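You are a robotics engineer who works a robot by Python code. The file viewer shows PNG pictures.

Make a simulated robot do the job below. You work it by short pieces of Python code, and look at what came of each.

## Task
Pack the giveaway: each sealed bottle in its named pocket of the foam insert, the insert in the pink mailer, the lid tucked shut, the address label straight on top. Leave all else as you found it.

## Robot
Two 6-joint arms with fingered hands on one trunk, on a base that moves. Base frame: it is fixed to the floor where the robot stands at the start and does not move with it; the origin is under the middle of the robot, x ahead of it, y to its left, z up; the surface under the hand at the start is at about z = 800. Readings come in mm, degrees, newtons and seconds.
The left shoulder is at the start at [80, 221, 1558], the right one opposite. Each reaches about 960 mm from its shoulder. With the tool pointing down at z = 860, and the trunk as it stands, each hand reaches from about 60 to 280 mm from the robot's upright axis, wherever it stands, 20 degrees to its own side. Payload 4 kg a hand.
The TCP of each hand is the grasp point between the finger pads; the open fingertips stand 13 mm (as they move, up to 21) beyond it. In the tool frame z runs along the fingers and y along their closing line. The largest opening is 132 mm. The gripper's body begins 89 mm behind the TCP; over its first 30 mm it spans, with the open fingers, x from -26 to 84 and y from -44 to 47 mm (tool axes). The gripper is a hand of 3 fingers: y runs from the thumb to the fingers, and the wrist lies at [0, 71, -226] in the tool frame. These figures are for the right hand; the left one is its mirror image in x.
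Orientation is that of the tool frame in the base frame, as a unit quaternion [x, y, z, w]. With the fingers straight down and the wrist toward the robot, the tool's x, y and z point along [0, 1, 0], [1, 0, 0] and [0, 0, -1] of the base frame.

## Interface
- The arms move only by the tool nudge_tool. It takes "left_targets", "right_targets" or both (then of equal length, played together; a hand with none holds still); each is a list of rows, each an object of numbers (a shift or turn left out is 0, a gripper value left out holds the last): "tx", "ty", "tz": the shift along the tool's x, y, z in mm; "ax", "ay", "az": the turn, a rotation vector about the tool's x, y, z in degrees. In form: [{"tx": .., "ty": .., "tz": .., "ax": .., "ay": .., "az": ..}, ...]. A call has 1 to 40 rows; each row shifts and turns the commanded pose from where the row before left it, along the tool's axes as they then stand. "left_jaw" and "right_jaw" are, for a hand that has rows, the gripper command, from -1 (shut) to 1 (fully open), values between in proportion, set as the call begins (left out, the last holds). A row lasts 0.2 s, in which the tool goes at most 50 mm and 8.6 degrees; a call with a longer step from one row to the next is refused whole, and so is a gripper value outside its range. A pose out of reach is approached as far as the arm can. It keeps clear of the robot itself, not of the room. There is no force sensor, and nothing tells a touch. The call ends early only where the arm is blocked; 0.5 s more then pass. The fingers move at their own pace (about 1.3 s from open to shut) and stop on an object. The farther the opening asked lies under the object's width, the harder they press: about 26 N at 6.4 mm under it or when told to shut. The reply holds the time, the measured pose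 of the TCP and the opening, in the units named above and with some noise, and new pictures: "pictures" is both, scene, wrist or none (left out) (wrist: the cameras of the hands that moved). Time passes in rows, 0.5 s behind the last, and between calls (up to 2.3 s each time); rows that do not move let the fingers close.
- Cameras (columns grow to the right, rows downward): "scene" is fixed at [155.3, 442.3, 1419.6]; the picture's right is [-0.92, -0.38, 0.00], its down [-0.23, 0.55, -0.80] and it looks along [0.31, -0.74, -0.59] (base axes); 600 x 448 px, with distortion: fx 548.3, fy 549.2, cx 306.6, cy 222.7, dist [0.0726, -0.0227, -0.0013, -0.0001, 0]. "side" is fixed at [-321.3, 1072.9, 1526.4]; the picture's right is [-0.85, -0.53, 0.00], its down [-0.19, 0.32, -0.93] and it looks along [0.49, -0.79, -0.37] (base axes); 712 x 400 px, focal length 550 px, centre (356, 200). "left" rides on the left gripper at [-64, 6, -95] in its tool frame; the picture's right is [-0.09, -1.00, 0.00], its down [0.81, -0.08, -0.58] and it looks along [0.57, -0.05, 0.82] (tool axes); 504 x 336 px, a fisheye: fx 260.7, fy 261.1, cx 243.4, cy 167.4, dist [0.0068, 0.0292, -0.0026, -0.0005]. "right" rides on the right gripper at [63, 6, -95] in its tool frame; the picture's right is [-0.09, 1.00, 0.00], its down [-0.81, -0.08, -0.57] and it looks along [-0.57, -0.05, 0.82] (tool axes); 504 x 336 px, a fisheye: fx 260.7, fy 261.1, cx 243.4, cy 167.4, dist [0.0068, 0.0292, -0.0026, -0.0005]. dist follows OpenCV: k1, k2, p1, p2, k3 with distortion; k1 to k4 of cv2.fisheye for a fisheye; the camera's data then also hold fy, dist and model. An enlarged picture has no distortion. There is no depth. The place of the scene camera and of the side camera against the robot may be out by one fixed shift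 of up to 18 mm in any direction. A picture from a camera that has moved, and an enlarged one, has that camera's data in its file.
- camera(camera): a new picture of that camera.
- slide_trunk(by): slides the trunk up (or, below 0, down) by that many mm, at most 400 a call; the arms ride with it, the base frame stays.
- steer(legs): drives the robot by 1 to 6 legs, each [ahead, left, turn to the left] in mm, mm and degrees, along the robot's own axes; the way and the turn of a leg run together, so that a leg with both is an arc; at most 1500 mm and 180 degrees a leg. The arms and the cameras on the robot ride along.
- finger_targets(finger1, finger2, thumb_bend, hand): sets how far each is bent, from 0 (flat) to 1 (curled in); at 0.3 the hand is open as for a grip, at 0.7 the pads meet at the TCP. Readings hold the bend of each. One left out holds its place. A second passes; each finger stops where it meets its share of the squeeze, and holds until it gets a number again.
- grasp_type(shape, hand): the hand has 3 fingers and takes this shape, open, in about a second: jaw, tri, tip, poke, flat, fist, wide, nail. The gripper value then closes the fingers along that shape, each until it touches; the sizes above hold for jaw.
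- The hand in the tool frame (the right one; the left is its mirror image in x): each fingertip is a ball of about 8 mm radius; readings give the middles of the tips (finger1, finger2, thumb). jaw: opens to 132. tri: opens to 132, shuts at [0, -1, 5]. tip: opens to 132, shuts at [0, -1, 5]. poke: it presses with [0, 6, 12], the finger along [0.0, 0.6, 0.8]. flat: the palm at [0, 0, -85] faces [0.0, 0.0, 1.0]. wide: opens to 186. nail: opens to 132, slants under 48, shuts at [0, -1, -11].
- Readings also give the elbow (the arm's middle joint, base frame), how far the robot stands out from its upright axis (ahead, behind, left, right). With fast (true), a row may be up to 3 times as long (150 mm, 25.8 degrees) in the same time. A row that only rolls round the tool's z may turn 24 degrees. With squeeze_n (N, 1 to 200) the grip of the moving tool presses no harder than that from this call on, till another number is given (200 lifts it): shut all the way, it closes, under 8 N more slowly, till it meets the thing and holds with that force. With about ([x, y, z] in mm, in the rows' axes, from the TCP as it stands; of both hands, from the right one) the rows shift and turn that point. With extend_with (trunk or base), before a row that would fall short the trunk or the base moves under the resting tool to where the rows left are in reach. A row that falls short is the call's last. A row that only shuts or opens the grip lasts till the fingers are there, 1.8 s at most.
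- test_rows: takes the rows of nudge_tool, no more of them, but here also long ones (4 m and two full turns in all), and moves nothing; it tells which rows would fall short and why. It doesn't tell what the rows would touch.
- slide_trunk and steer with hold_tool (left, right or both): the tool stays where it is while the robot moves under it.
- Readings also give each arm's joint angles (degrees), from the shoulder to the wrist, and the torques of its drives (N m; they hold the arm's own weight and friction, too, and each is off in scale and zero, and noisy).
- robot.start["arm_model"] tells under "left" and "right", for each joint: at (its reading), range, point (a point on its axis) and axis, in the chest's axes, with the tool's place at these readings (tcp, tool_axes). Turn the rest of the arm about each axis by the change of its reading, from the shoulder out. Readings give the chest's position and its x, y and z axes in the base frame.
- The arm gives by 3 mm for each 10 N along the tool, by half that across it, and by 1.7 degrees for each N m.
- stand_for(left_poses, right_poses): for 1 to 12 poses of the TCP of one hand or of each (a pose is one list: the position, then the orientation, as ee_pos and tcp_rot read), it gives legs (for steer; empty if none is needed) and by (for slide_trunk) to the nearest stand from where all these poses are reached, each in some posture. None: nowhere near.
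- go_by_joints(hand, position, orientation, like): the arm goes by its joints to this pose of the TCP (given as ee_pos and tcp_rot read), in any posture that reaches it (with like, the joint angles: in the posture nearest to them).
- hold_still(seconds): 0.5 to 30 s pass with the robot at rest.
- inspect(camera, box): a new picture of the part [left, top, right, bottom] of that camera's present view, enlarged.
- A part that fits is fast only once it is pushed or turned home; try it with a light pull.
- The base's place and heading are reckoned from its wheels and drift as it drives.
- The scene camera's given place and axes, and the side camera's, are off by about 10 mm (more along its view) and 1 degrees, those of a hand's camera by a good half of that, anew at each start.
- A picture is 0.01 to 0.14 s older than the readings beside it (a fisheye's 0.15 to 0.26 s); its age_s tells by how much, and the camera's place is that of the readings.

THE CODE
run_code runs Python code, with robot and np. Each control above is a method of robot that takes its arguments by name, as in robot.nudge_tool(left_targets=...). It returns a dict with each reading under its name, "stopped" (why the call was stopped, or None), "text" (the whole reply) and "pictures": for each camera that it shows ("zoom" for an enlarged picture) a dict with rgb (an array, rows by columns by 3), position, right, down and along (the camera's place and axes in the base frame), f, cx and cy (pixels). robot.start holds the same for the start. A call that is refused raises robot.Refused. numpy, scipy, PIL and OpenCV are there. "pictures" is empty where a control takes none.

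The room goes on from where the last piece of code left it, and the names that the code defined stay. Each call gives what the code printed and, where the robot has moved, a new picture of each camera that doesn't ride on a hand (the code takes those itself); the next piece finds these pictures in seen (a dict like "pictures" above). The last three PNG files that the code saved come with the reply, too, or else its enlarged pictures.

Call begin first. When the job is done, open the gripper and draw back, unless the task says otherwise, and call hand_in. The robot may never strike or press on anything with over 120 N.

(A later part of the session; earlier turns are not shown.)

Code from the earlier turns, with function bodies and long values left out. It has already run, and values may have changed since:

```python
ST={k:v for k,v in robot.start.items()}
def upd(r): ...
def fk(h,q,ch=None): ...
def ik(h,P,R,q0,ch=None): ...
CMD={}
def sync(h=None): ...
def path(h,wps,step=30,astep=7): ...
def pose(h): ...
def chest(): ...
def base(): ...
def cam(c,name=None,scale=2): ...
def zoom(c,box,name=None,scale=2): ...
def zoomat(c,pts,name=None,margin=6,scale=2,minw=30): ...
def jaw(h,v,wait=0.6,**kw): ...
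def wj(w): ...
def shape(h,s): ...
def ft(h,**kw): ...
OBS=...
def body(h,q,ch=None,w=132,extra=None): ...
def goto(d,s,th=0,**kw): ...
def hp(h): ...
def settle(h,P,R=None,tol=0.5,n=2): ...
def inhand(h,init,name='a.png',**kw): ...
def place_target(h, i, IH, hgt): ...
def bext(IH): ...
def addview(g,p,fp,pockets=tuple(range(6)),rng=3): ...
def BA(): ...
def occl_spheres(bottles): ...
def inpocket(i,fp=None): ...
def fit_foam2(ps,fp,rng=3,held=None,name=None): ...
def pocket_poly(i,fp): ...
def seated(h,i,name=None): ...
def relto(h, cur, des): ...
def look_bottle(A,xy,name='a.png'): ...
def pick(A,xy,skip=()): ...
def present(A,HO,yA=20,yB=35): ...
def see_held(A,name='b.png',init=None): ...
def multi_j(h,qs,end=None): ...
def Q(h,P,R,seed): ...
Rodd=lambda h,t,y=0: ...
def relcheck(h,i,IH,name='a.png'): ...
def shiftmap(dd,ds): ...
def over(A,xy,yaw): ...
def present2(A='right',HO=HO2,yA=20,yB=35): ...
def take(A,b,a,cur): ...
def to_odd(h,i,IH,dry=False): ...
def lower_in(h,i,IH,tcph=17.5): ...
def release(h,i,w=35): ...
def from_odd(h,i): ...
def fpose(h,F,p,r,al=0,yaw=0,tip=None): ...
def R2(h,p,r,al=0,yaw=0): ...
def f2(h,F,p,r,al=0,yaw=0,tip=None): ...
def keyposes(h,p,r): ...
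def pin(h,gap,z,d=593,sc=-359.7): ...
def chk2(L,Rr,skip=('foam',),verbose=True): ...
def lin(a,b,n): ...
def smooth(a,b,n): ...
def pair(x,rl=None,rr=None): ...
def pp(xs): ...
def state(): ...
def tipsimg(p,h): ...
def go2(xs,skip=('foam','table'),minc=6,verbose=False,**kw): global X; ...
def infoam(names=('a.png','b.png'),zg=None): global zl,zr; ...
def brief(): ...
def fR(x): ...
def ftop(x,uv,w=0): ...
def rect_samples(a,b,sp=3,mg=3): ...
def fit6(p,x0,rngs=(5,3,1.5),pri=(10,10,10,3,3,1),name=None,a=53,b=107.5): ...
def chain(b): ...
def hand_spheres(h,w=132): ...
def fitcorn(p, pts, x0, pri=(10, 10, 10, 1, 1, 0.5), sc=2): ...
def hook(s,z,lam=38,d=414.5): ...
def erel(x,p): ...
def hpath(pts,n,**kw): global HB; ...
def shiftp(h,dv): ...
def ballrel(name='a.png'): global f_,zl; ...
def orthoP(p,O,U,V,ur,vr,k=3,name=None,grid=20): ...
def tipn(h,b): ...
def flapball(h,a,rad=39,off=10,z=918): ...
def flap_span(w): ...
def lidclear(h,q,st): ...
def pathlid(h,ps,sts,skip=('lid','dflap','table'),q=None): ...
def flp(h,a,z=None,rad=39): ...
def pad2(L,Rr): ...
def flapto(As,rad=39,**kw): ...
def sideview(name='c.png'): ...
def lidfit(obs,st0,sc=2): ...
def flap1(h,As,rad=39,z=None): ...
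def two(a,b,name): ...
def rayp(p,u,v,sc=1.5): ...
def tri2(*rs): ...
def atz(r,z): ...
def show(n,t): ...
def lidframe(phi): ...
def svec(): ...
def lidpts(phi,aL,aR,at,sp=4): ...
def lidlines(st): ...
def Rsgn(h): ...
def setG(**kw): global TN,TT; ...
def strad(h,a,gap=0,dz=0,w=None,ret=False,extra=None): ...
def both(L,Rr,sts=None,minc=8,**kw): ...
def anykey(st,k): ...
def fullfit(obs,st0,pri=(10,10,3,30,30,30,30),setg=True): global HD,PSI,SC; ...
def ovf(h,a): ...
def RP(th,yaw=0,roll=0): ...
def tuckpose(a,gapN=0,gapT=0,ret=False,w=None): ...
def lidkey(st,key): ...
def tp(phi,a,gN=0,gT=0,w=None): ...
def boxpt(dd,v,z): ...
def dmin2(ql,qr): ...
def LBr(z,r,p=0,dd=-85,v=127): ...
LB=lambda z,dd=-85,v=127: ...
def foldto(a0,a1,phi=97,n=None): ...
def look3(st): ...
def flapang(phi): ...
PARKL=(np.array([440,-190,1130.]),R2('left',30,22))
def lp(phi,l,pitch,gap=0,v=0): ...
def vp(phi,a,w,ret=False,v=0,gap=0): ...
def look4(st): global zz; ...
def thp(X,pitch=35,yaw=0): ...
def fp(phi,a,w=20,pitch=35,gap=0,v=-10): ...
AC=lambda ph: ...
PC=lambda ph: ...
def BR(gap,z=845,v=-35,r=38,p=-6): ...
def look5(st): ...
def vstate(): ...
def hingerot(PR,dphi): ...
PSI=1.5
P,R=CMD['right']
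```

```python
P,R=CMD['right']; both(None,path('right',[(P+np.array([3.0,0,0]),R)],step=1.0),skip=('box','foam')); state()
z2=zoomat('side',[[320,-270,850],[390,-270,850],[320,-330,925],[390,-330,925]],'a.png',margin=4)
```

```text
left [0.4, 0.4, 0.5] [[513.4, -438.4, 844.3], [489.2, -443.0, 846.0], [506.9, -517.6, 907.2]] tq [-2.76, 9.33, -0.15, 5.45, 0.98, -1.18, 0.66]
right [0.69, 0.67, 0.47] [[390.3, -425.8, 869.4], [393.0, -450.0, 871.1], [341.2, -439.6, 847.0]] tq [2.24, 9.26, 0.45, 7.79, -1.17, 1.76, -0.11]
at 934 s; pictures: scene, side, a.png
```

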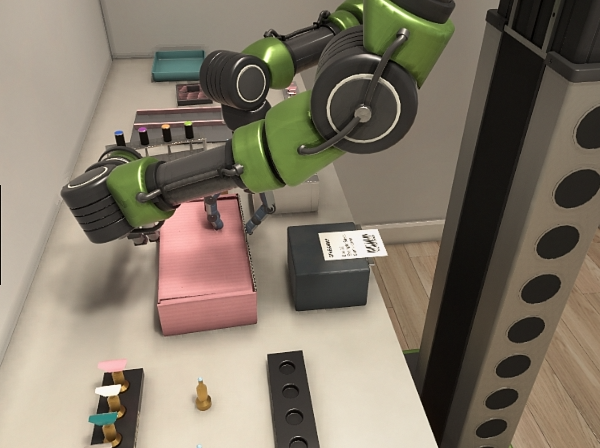

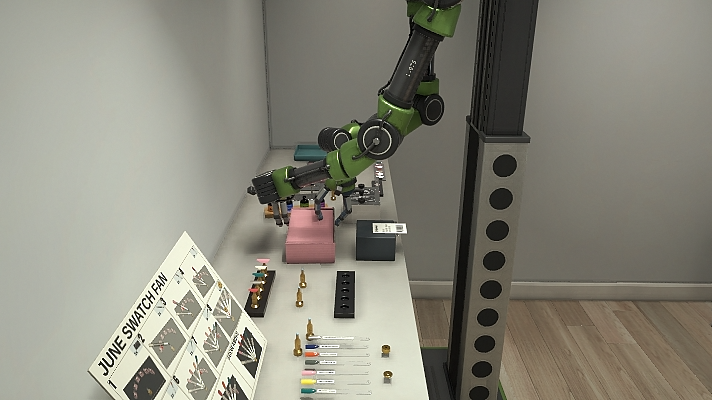

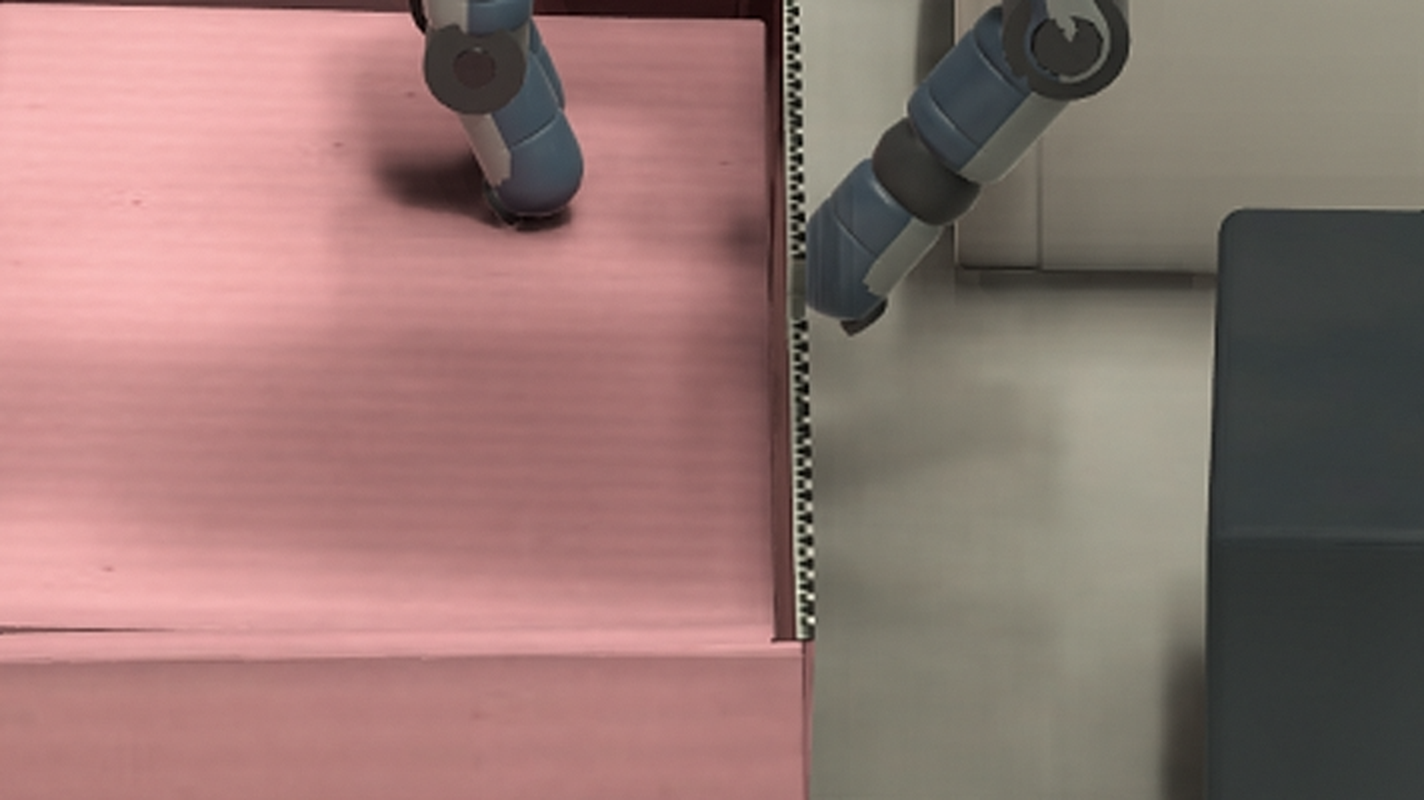

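```python
P,R=CMD['right']; both(None,path('right',[(P+np.array([2.5,0,0]),R)],step=0.9),skip=('box','foam')); state()
upd(robot.hold_still(seconds=6)); state()
z2=zoomat('side',[[320,-270,850],[390,-270,850],[320,-330,925],[390,-330,925]],'a.png',margin=4)
```

```text
left [0.4, 0.4, 0.5] [[513.3, -438.0, 842.8], [489.0, -442.6, 844.5], [506.6, -517.2, 905.7]] tq [-3.19, 9.24, -0.01, 5.24, 0.96, -1.27, 0.77]
right [0.7, 0.67, 0.47] [[391.1, -427.2, 869.5], [396.5, -451.8, 871.2], [343.9, -441.1, 847.5]] tq [2.43, 9.64, 0.3, 8.13, -1.2, 1.89, -0.12]
left [0.4, 0.4, 0.5] [[513.3, -438.0, 842.8], [489.1, -442.7, 844.5], [506.7, -517.3, 905.7]] tq [-2.98, 9.05, -0.19, 4.97, 0.97, -1.26, 0.83]
right [0.7, 0.67, 0.47] [[391.2, -427.2, 869.6], [396.6, -451.8, 871.3], [344.0, -441.1, 847.6]] tq [2.69, 9.45, 0.48, 7.9, -1.14, 1.95, -0.17]
at 942 s; pictures: scene, side, a.png
```

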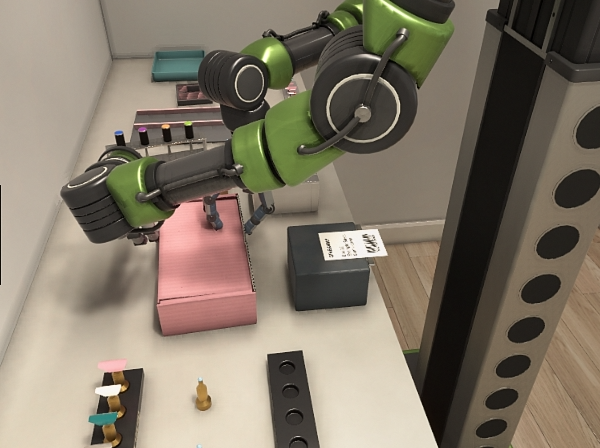

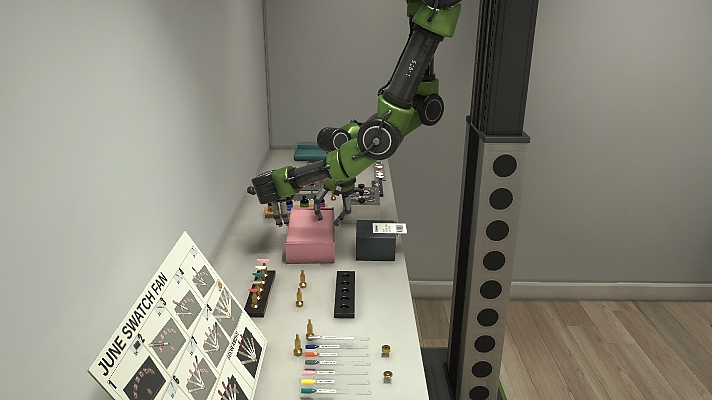

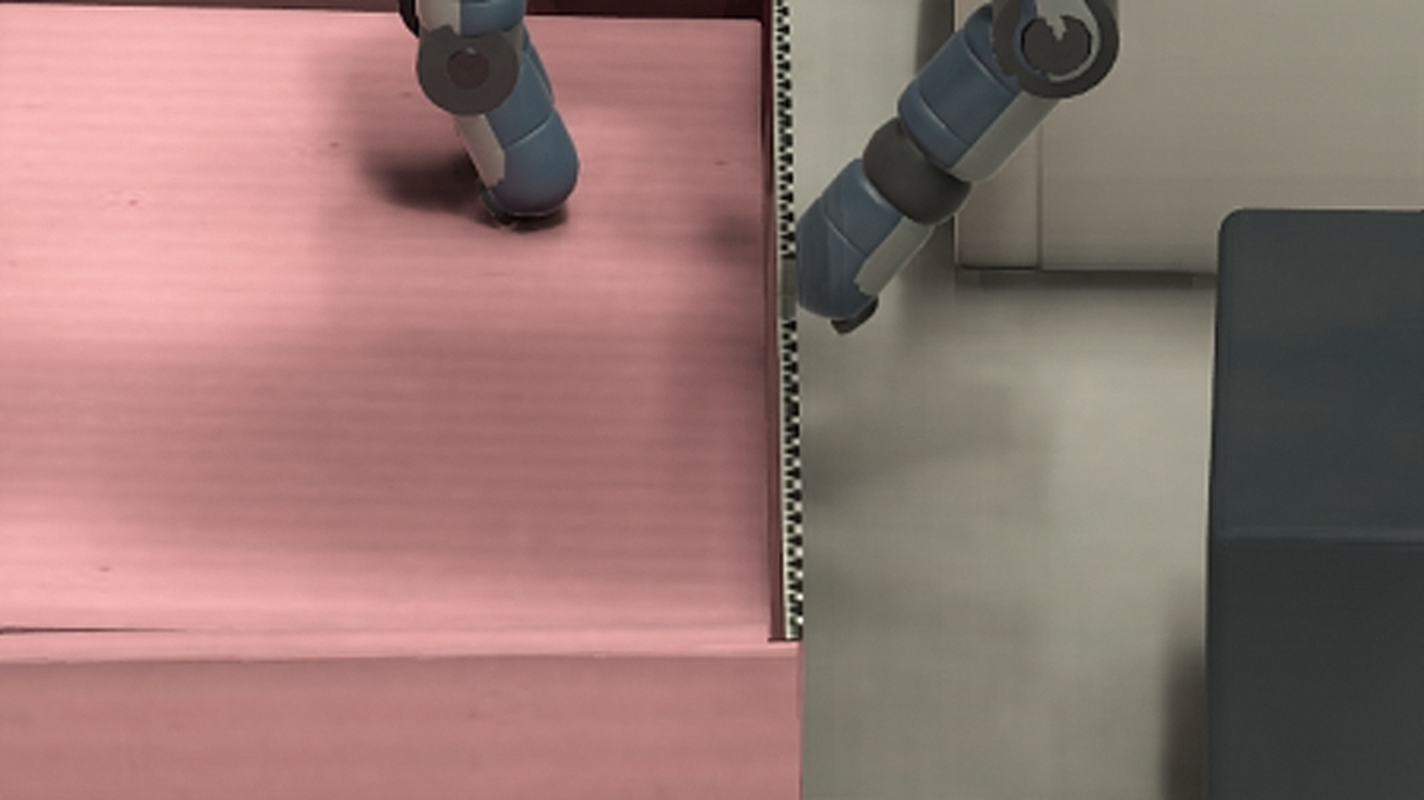

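```python
P,R=CMD['right']; both(None,path('right',[(P+np.array([-4,0,0]),R)],step=1.5),skip=('box','foam'))
ft('right',thumb_bend=0.36); ft('right',finger1=0.68,finger2=0.68)
P,R=CMD['right']; both(None,path('right',[(P+np.array([0,0,12]),R)],step=1.5),skip=('box','foam')); state()
upd(robot.hold_still(seconds=2))
z2=zoomat('side',[[320,-270,850],[390,-270,850],[320,-330,925],[390,-330,925]],'a.png',margin=4)
zs=zoomat('side',[[300,-250,800],[520,-250,800],[300,-520,930],[520,-520,930]],'b.png')
```

```text
{'thumb_bend': 0.36} [0.68, 0.67, 0.35] [[12.1, 11.0, 4.8], [-12.3, 12.2, 5.5], [0.5, -67.2, 3.6]]
{'finger1': 0.68, 'finger2': 0.68} [0.68, 0.67, 0.36] [[12.1, 11.0, 4.8], [-12.3, 11.9, 5.9], [0.3, -65.2, 4.6]]
left [0.4, 0.41, 0.5] [[511.3, -438.0, 842.7], [487.1, -442.9, 844.5], [505.6, -517.3, 905.6]] tq [-1.4, 11.53, 0.06, 6.1, 0.79, -0.4, 0.18]
right [0.68, 0.67, 0.36] [[392.0, -426.3, 881.9], [393.9, -450.7, 881.4], [323.3, -439.8, 849.6]] tq [1.0, 5.93, 0.45, 7.59, -0.05, 0.12, -0.11]
at 950 s; pictures: scene, side, a.png, b.png
```

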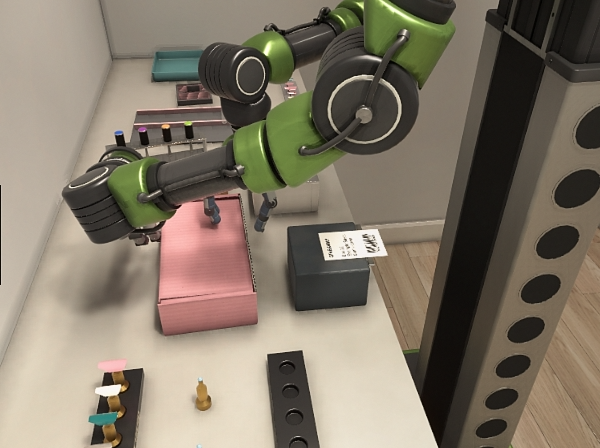

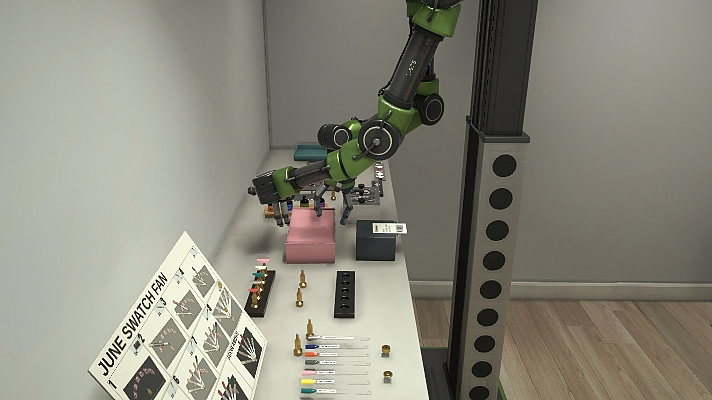

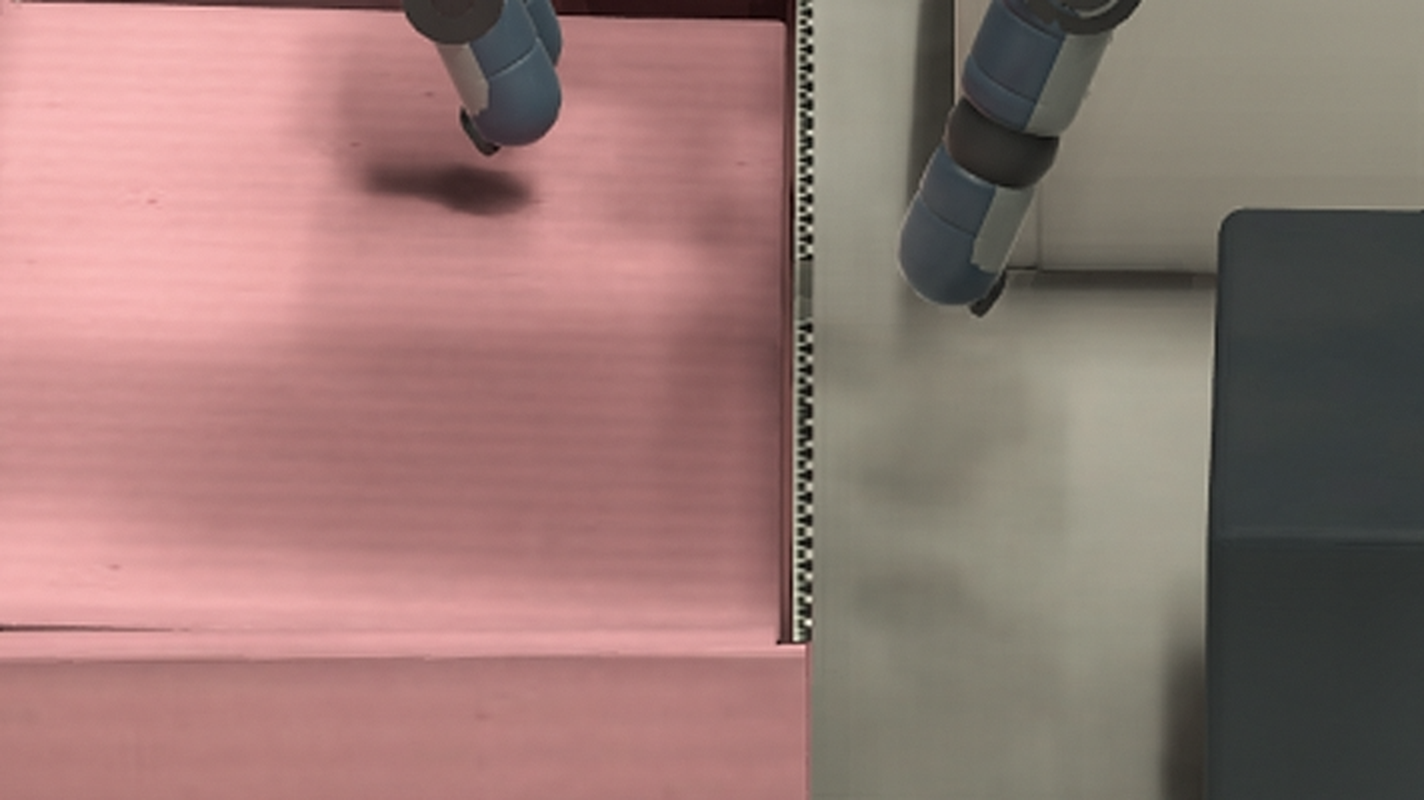

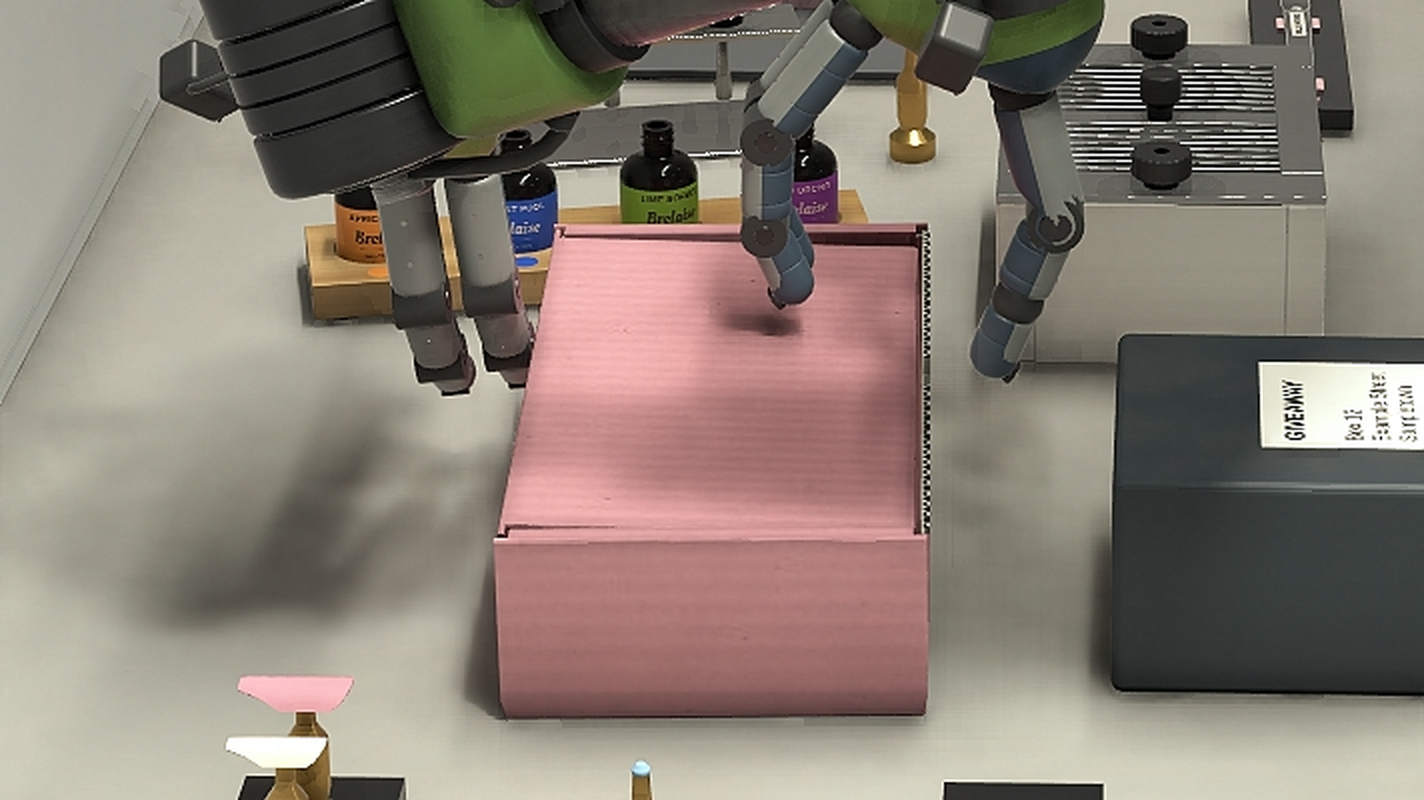

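```python
LS=(0,93,93,90)
P,R=CMD['right']; PL,RL=CMD['left']
both(path('left',[(PL+np.array([10,0,0]),RL),(PL+np.array([14,0,50]),RL)],step=8),path('right',[(P+np.array([0,0,70]),RP(30,PSI))],step=10),skip=('box','foam'))
L=path('left',[(np.array([505,-400,1000.]),R2('left',5,30)),(np.array([470,-260,1080.]),R2('left',20,24)),PARKL],step=25)
both(L,path('right',[(np.array([380,-520,1030.]),RP(40,0))],step=20),skip=('box','foam'))
ft('left',finger1=0.3,finger2=0.3,thumb_bend=0.22)
zz=zoom('left',[205,40,415,220],'a.png'); cam('left','b.png')
zl=zoomat('scene',[[115,-290,880],[225,-290,880],[115,-390,880],[225,-390,880]],'c.png')
```

```text
{'finger1': 0.3, 'finger2': 0.3, 'thumb_bend': 0.22} [0.3, 0.3, 0.26] [[-11.7, 73.9, 6.6], [12.3, 73.3, 6.1], [0.1, -82.9, 0.6]]
at 959 s; pictures: scene, side, a.png, b.png, c.png
```

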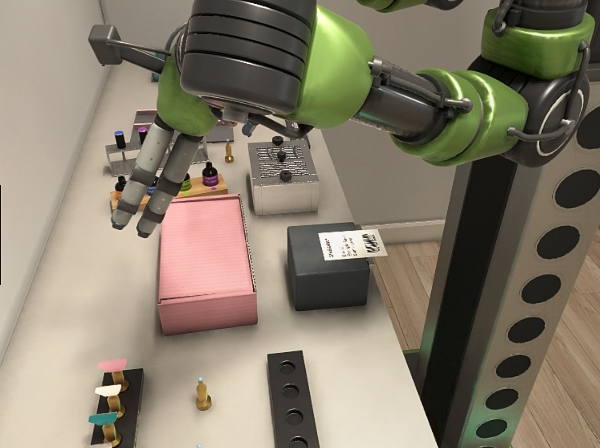

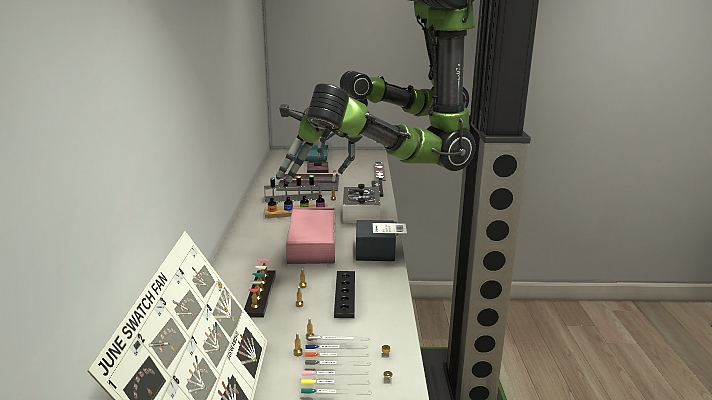

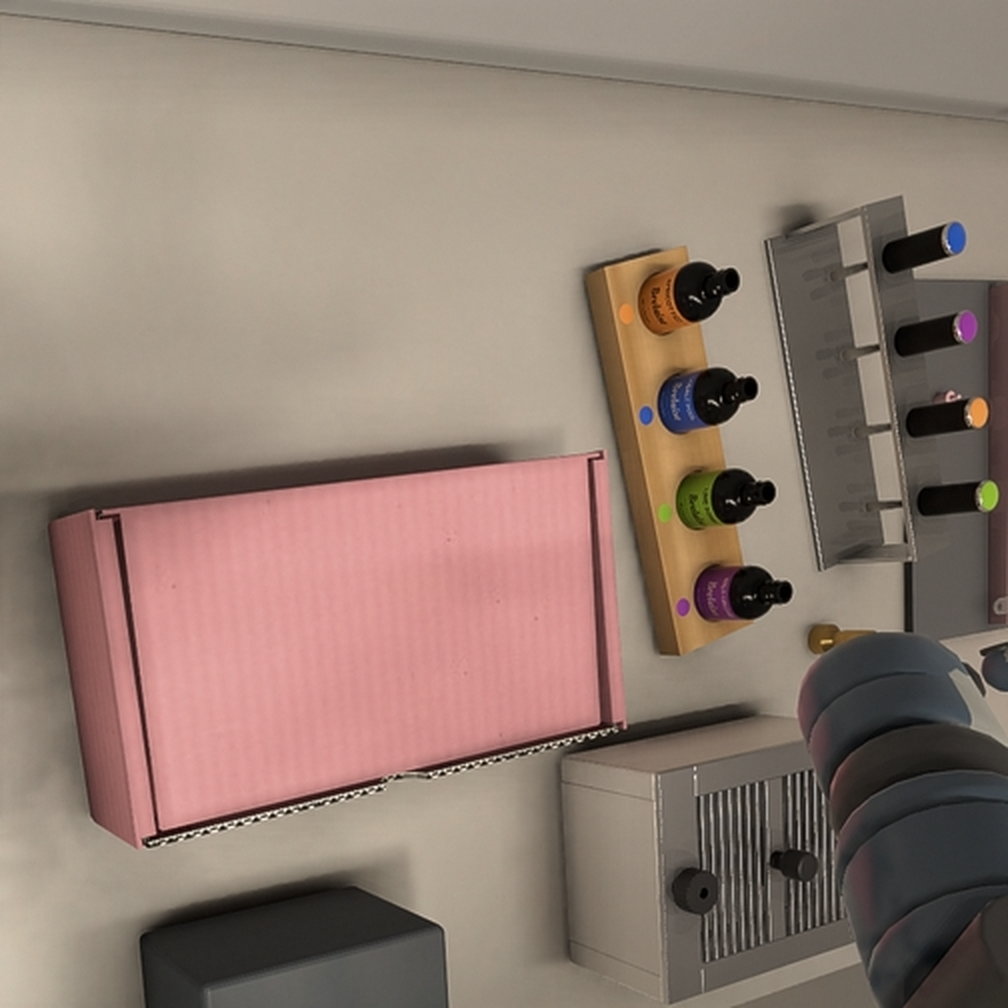

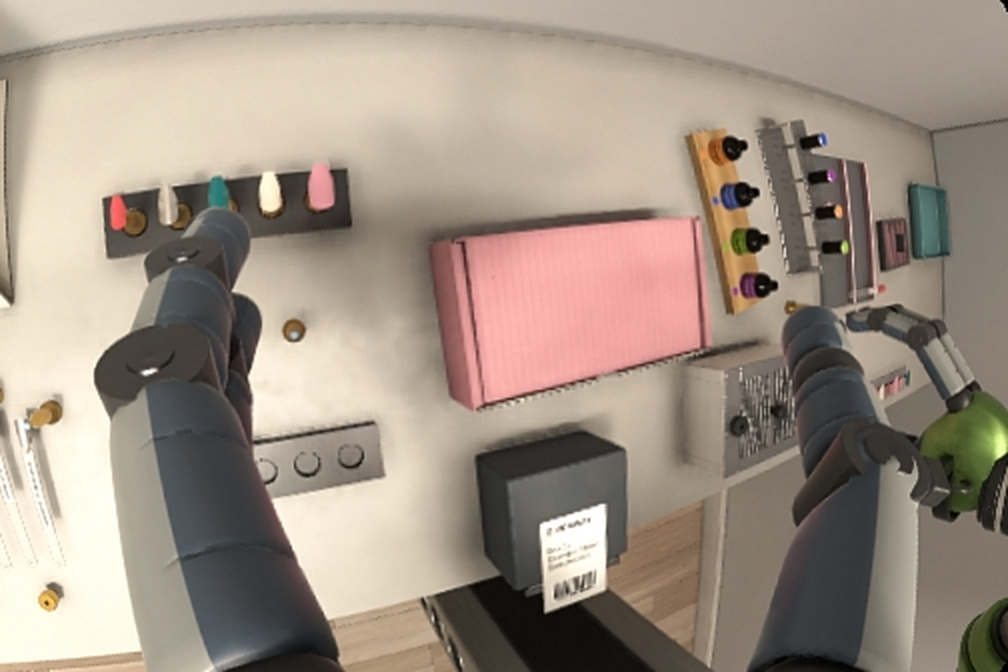

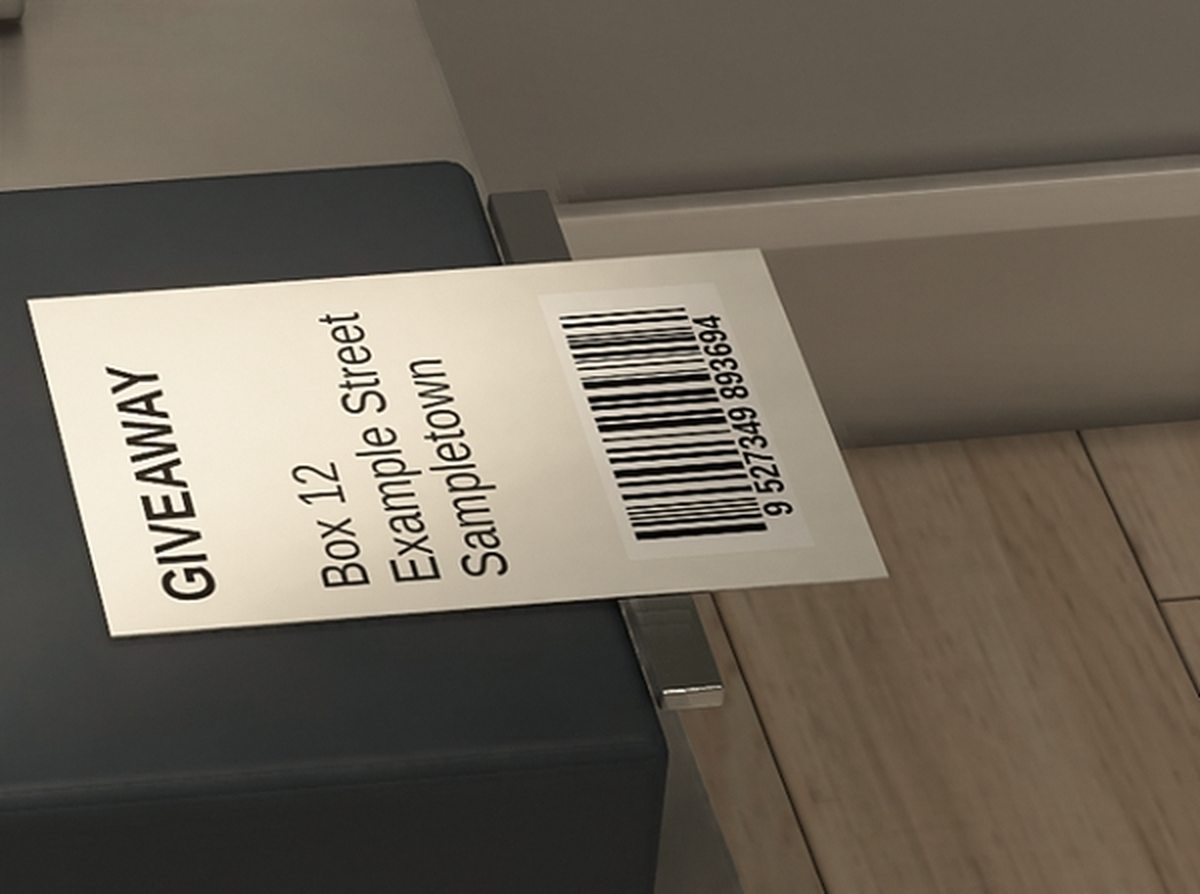

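```python
print(base(), ST['chest'] if 'chest' in ST else [k for k in ST])
zs=zoomat('side',[[115,-290,860],[225,-290,860],[115,-390,890],[225,-390,890]],'a.png')
zl2=zoom('left',[255,245,320,315],'b.png')
```

```text
[  22.42 -395.13    0.1 ] ['stopped', 'text', 'time_s', 'left_ee_pos', 'left_tcp_rot', 'left_grip_width', 'left_shape', 'left_bend', 'left_fingertips', 'left_joint angles', 'left_joint torques', 'left_elbow', 'right_ee_pos', 'right_tcp_rot', 'right_grip_width', 'right_shape', 'right_bend', 'right_fingertips', 'right_joint angles', 'right_joint torques', 'right_elbow', 'trunk travel left (down, up)', 'robot x, y, heading', 'stands out', 'chest position', 'chest axes', 'pictures', 'arm_model', "left joints allow a turn about the tool's z of", "right joints allow a turn about the tool's z of", 'right hand out of reach, approached as far as the arm can']
at 959 s; pictures: a.png, b.png
```

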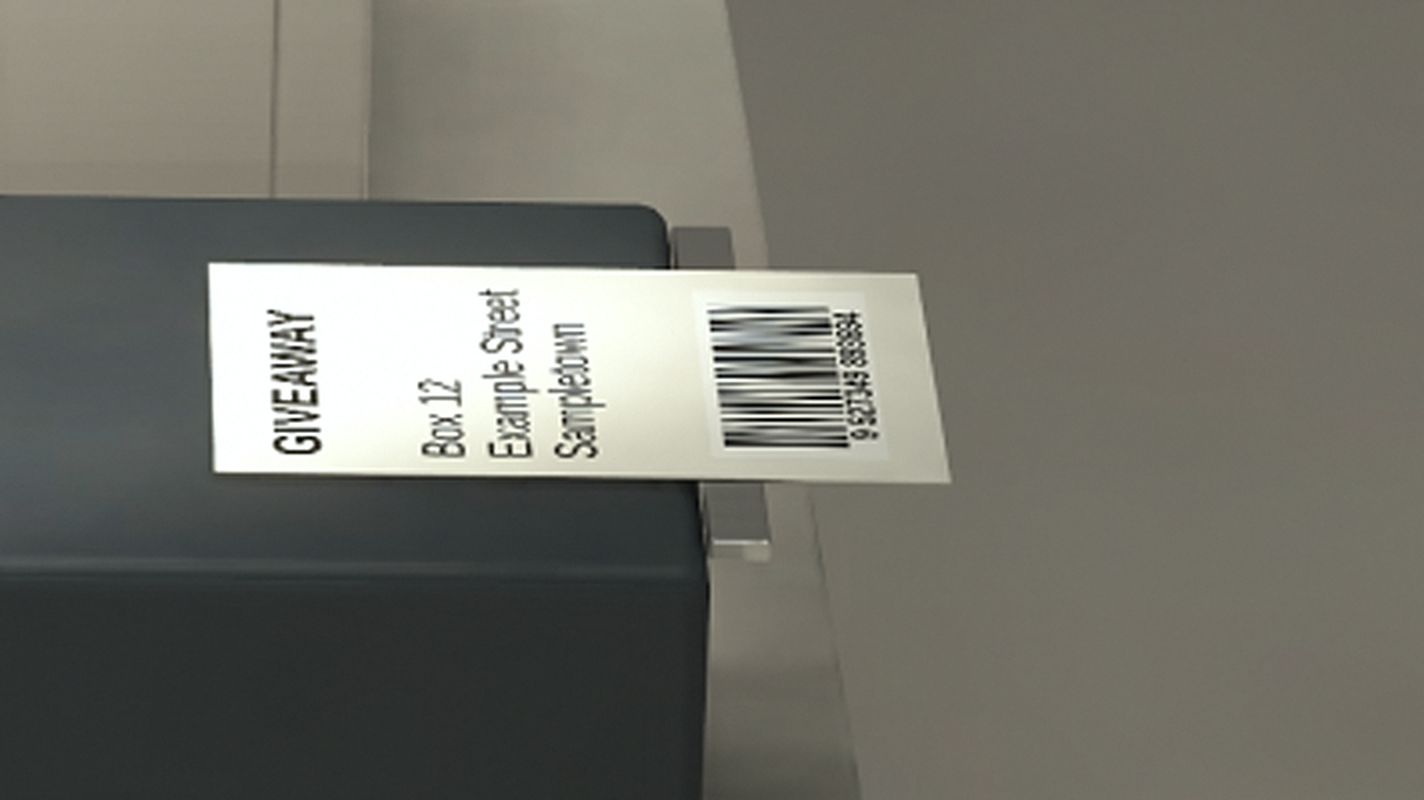

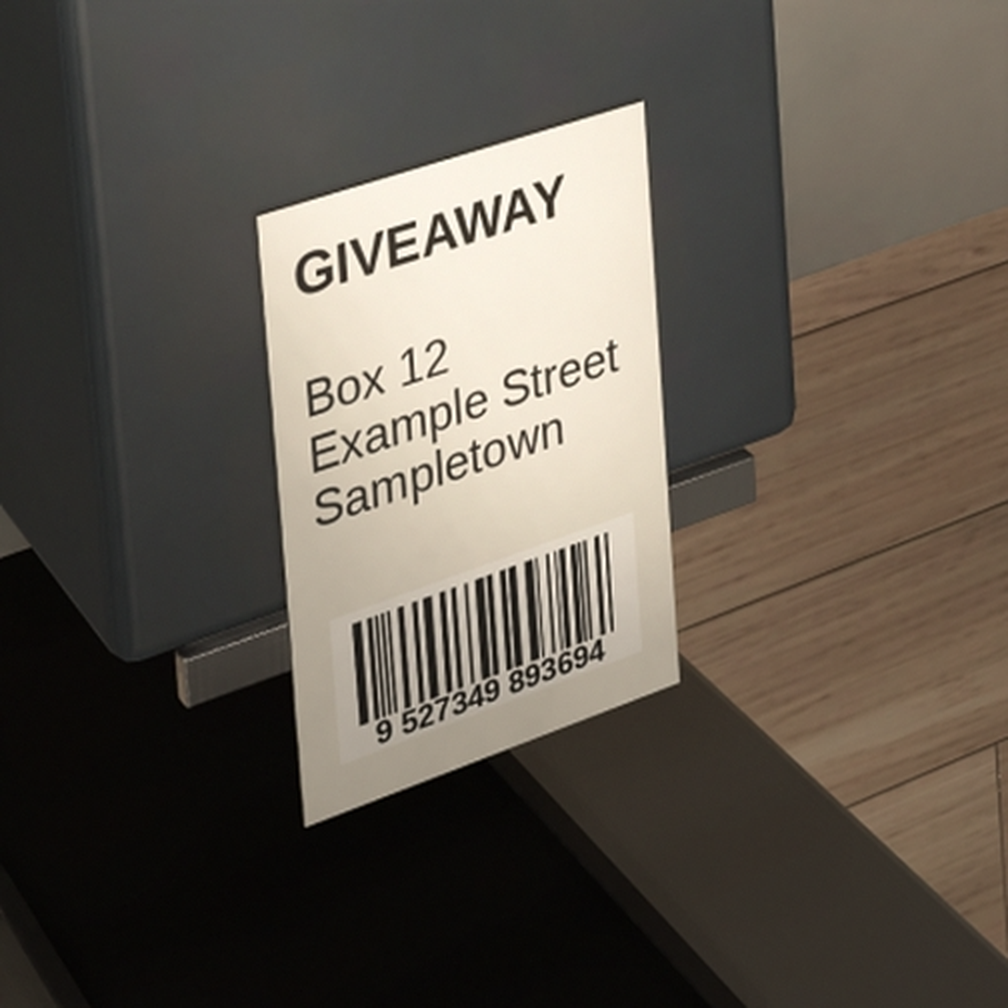

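```python
PK={'TL':((257,216),(111,636),(214,471)),'TR':((644,101),(27,299),(208,263)),'BR':((680,682),(760,249),(917,274)),'BL':((305,827),(888,577),(951,483)),'barL':((190,706),(722,688),(769,540)),'barR':((755,499),(549,191),(731,228))}
for k,(a,b,c) in PK.items():
    X,e=tri2(rayp(zl2,*a,2),rayp(zl,*b,2),rayp(zs,*c,2)); print(k,X.round(1),round(e,1),atz(rayp(zl2,*a,2),880).round(1))
print(ST['stands out'],ST['trunk travel left (down, up)'],chest()[0])
c0,C0=chest(); b0=base()
for bd,bs in ((-300,-300),(-350,-300),(-400,-300),(-350,-395),(-350,-200)):
  for dz in (0,-80):
    ch=(c0+np.array([bd-b0[0],bs-b0[1],dz]),C0); q=np.array([-50,-15,0,89,-70,-52,91.]); o=[]
    for P,R in (([100,-343,880],RP(90)),([135,-343,880],RP(90)),([135,-343,940],RP(90))):
        q,e=ik('right',np.array(P,float),R,q,ch); o.append((round(e),np.round(q).astype(int).tolist()))
    print(bd,bs,dz,o, 'elbow',fk('right',q,ch)[2][3].round())
```

```text
TL [ 235.2 -310.4  876.9] 2.2 [ 238.8 -307.5  880. ]
TR [ 234.1 -376.3  877.2] 2.3 [ 237.6 -372.7  880. ]
BR [ 138.2 -375.5  876.7] 2.4 [ 143.8 -371.1  880. ]
BL [ 139.5 -309.3  876.6] 2.4 [ 145.  -305.9  880. ]
barL [ 164.3 -293.2  875.7] 2.2 [ 170.1 -289.8  880. ]
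barR [ 162.1 -392.6  875.5] 2.5 [ 168.6 -387.1  880. ]
[459.0, 290.0, 414.0, 349.0] [-788.0, 52.0] [  19.5  -396.62 1535.2 ]
-300 -300 0 [(0, [-60, -16, 0, 74, -62, -49, 101]), (0, [-53, -13, 0, 71, -63, -43, 96]), (0, [-53, -18, 0, 87, -54, -49, 83])] elbow [-276. -587. 1167.]
-300 -300 -80 [(0, [-60, -22, 0, 94, -53, -56, 86]), (0, [-53, -20, 0, 92, -52, -51, 79]), (0, [-53, -23, 0, 105, -47, -57, 70])] elbow [-293. -608. 1095.]
-350 -300 0 [(0, [-50, -12, 0, 70, -63, -41, 94]), (0, [-44, -8, 0, 67, -63, -36, 90]), (0, [-44, -14, 0, 84, -52, -42, 75])] elbow [-314. -557. 1162.]
-350 -300 -80 [(0, [-50, -18, 0, 91, -51, -49, 77]), (0, [-44, -15, 0, 88, -49, -45, 71]), (0, [-44, -18, 0, 101, -42, -52, 61])] elbow [-333. -575. 1087.]
-400 -300 0 [(0, [-42, -7, 0, 66, -63, -35, 88]), (0, [-37, -2, 0, 61, -63, -31, 85]), (0, [-37, -8, 0, 79, -49, -38, 68])] elbow [-338. -530. 1159.]
-400 -300 -80 [(0, [-42, -13, 0, 87, -48, -43, 69]), (0, [-37, -9, 0, 83, -45, -40, 64]), (0, [-37, -12, 0, 96, -38, -48, 54])] elbow [-359. -546. 1081.]
-350 -395 0 [(0, [-61, 0, 0, 58, -62, -49, 100]), (0, [-56, 4, 0, 54, -63, -45, 98]), (0, [-56, -3, 0, 73, -54, -52, 84])] elbow [-265. -600. 1159.]
-350 -395 -80 [(0, [-61, -7, 0, 81, -52, -58, 84]), (0, [-56, -4, 0, 78, -51, -54, 80]), (0, [-56, -7, 0, 92, -46, -61, 70])] elbow [-281. -622. 1079.]
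-350 -200 0 [(0, [-28, -20, 0, 77, -65, -23, 82]), (0, [-23, -16, 0, 74, -60, -20, 74]), (0, [-23, -21, 0, 90, -41, -27, 54])] elbow [-370. -461. 1172.]
-350 -200 -80 [(0, [-27, -27, 0, 97, -44, -31, 58]), (0, [-23, -23, 0, 94, -38, -29, 49]), (0, [-23, -26, 0, 107, -30, -37, 40])] elbow [-396. -472. 1101.]
at 959 s; pictures: none, as the robot has not moved
```

```python
OBS['box']=((340,484),(-530,-262),(798.0,863))
OBS['printer']=((160,290),(-406,-280),(798.0,879))
for h in ('left','right'):
    C,r=body(h,np.array(ST[h+'_joint angles'],float)); print(h,'lowest',(C[:,2]-r).min().round())
goto(-340,-395,0)
goto(-340,-290,0)
print(pose('left')[0],pose('right')[0],ST['left_joint angles'],ST['right_joint angles'])
```

```text
left lowest 1088.0
right lowest 980.0
base [-337.83 -393.6    -0.5 ] None
base [-340.61 -294.21    0.2 ] None
[  81.04  -89.54 1129.  ] [  20.08 -419.66 1030.8 ] [28.4, -11.4, 0.0, 129.5, 73.8, -112.4, 78.7] [-27.4, -25.3, 0.0, 133.4, 0.0, -107.8, 27.7]
at 963 s; pictures: scene, side
```

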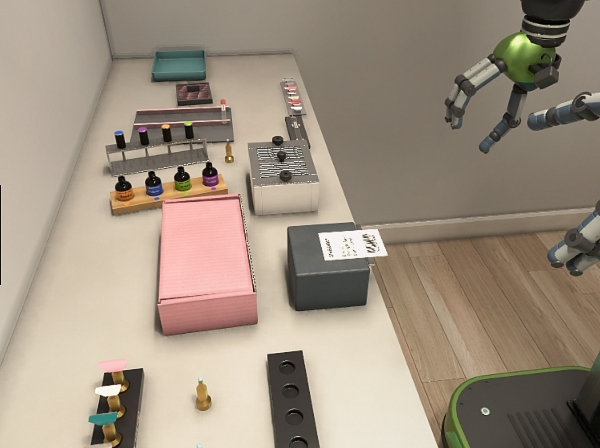

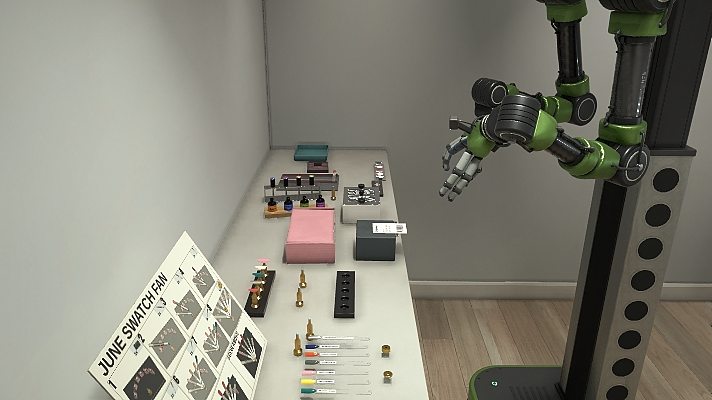

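```python
shape('right','jaw'); sync('right')
jaw('right',wj(44),squeeze_n=5); print(ST['right_grip_width'],ST['right_fingertips'])
Rr=path('right',[(np.array([50,-380,960.]),RP(65)),(np.array([85,-343,880.]),RP(90))],step=25)
L=path('left',[(np.array([150,-190,1030.]),R2('left',25,30))],step=25)
both(L,Rr)
pl=cam('left','a.png'); pr=cam('right','b.png')
```

```text
44.4 [[12.1, 30.0, 4.9], [-12.2, 29.4, 5.2], [0.6, -31.2, 3.2]]
at 970 s; pictures: scene, side, a.png, b.png
```

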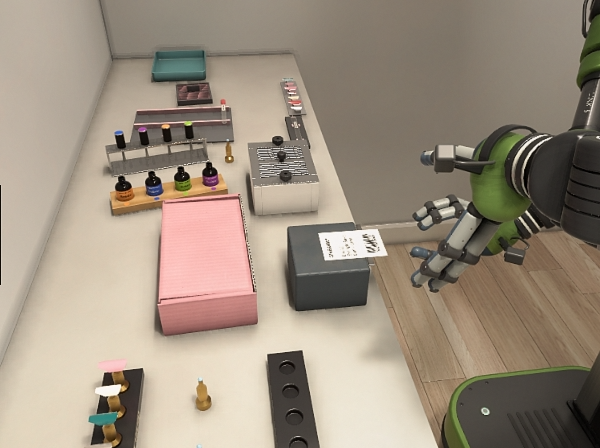

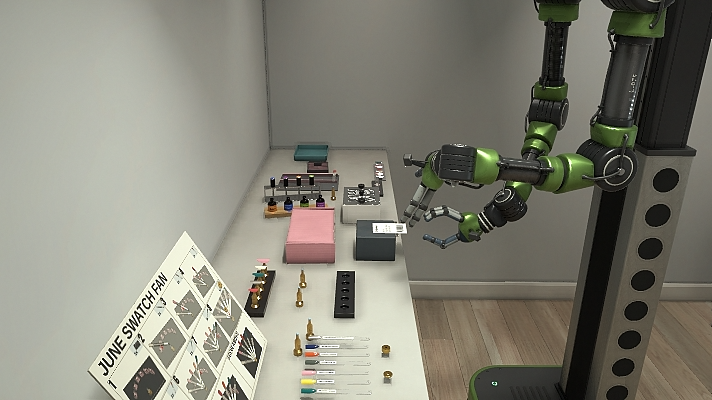

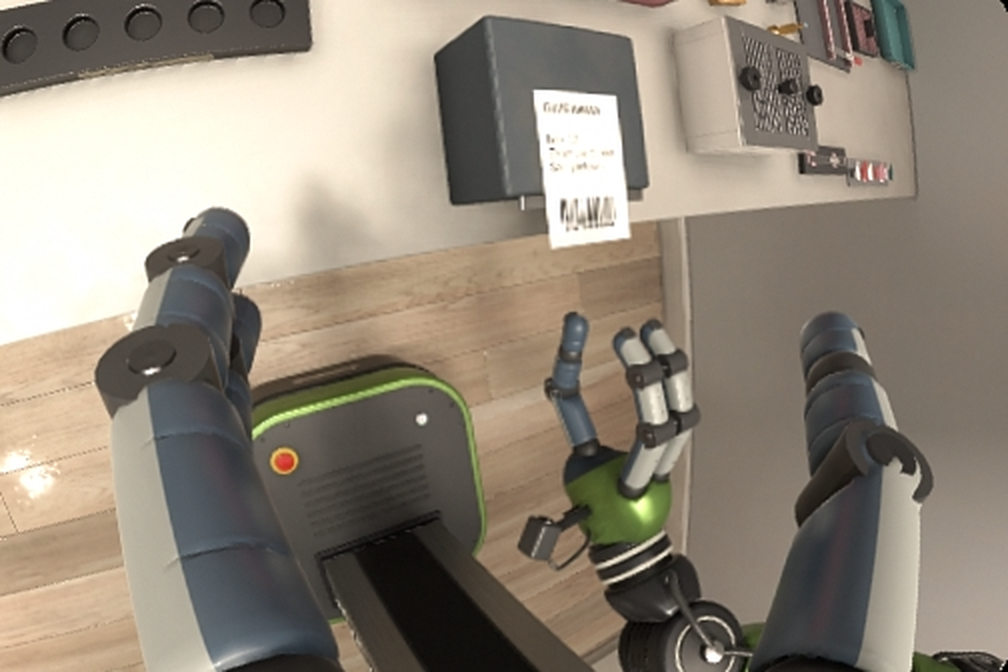

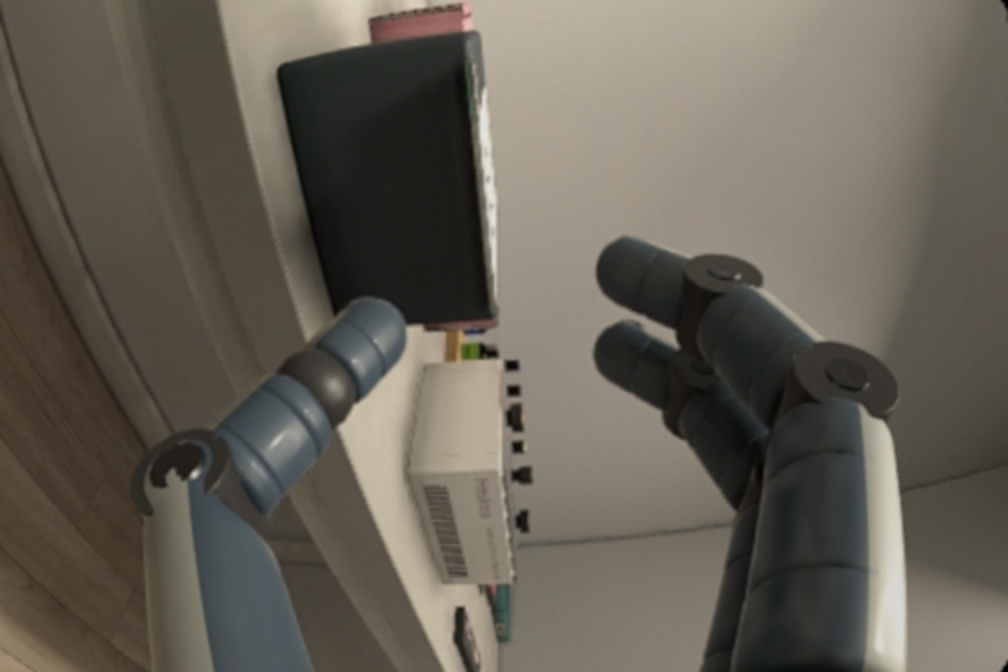

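```python
zl=zoom('left',[245,35,340,130],'a.png'); zr=zoom('right',[185,20,305,165],'b.png')
print(zl['position'],zr['position'])
```

```text
[ 172.58 -127.64 1123.13] [ -10.05 -277.14  881.49]
at 970 s; pictures: a.png, b.png
```

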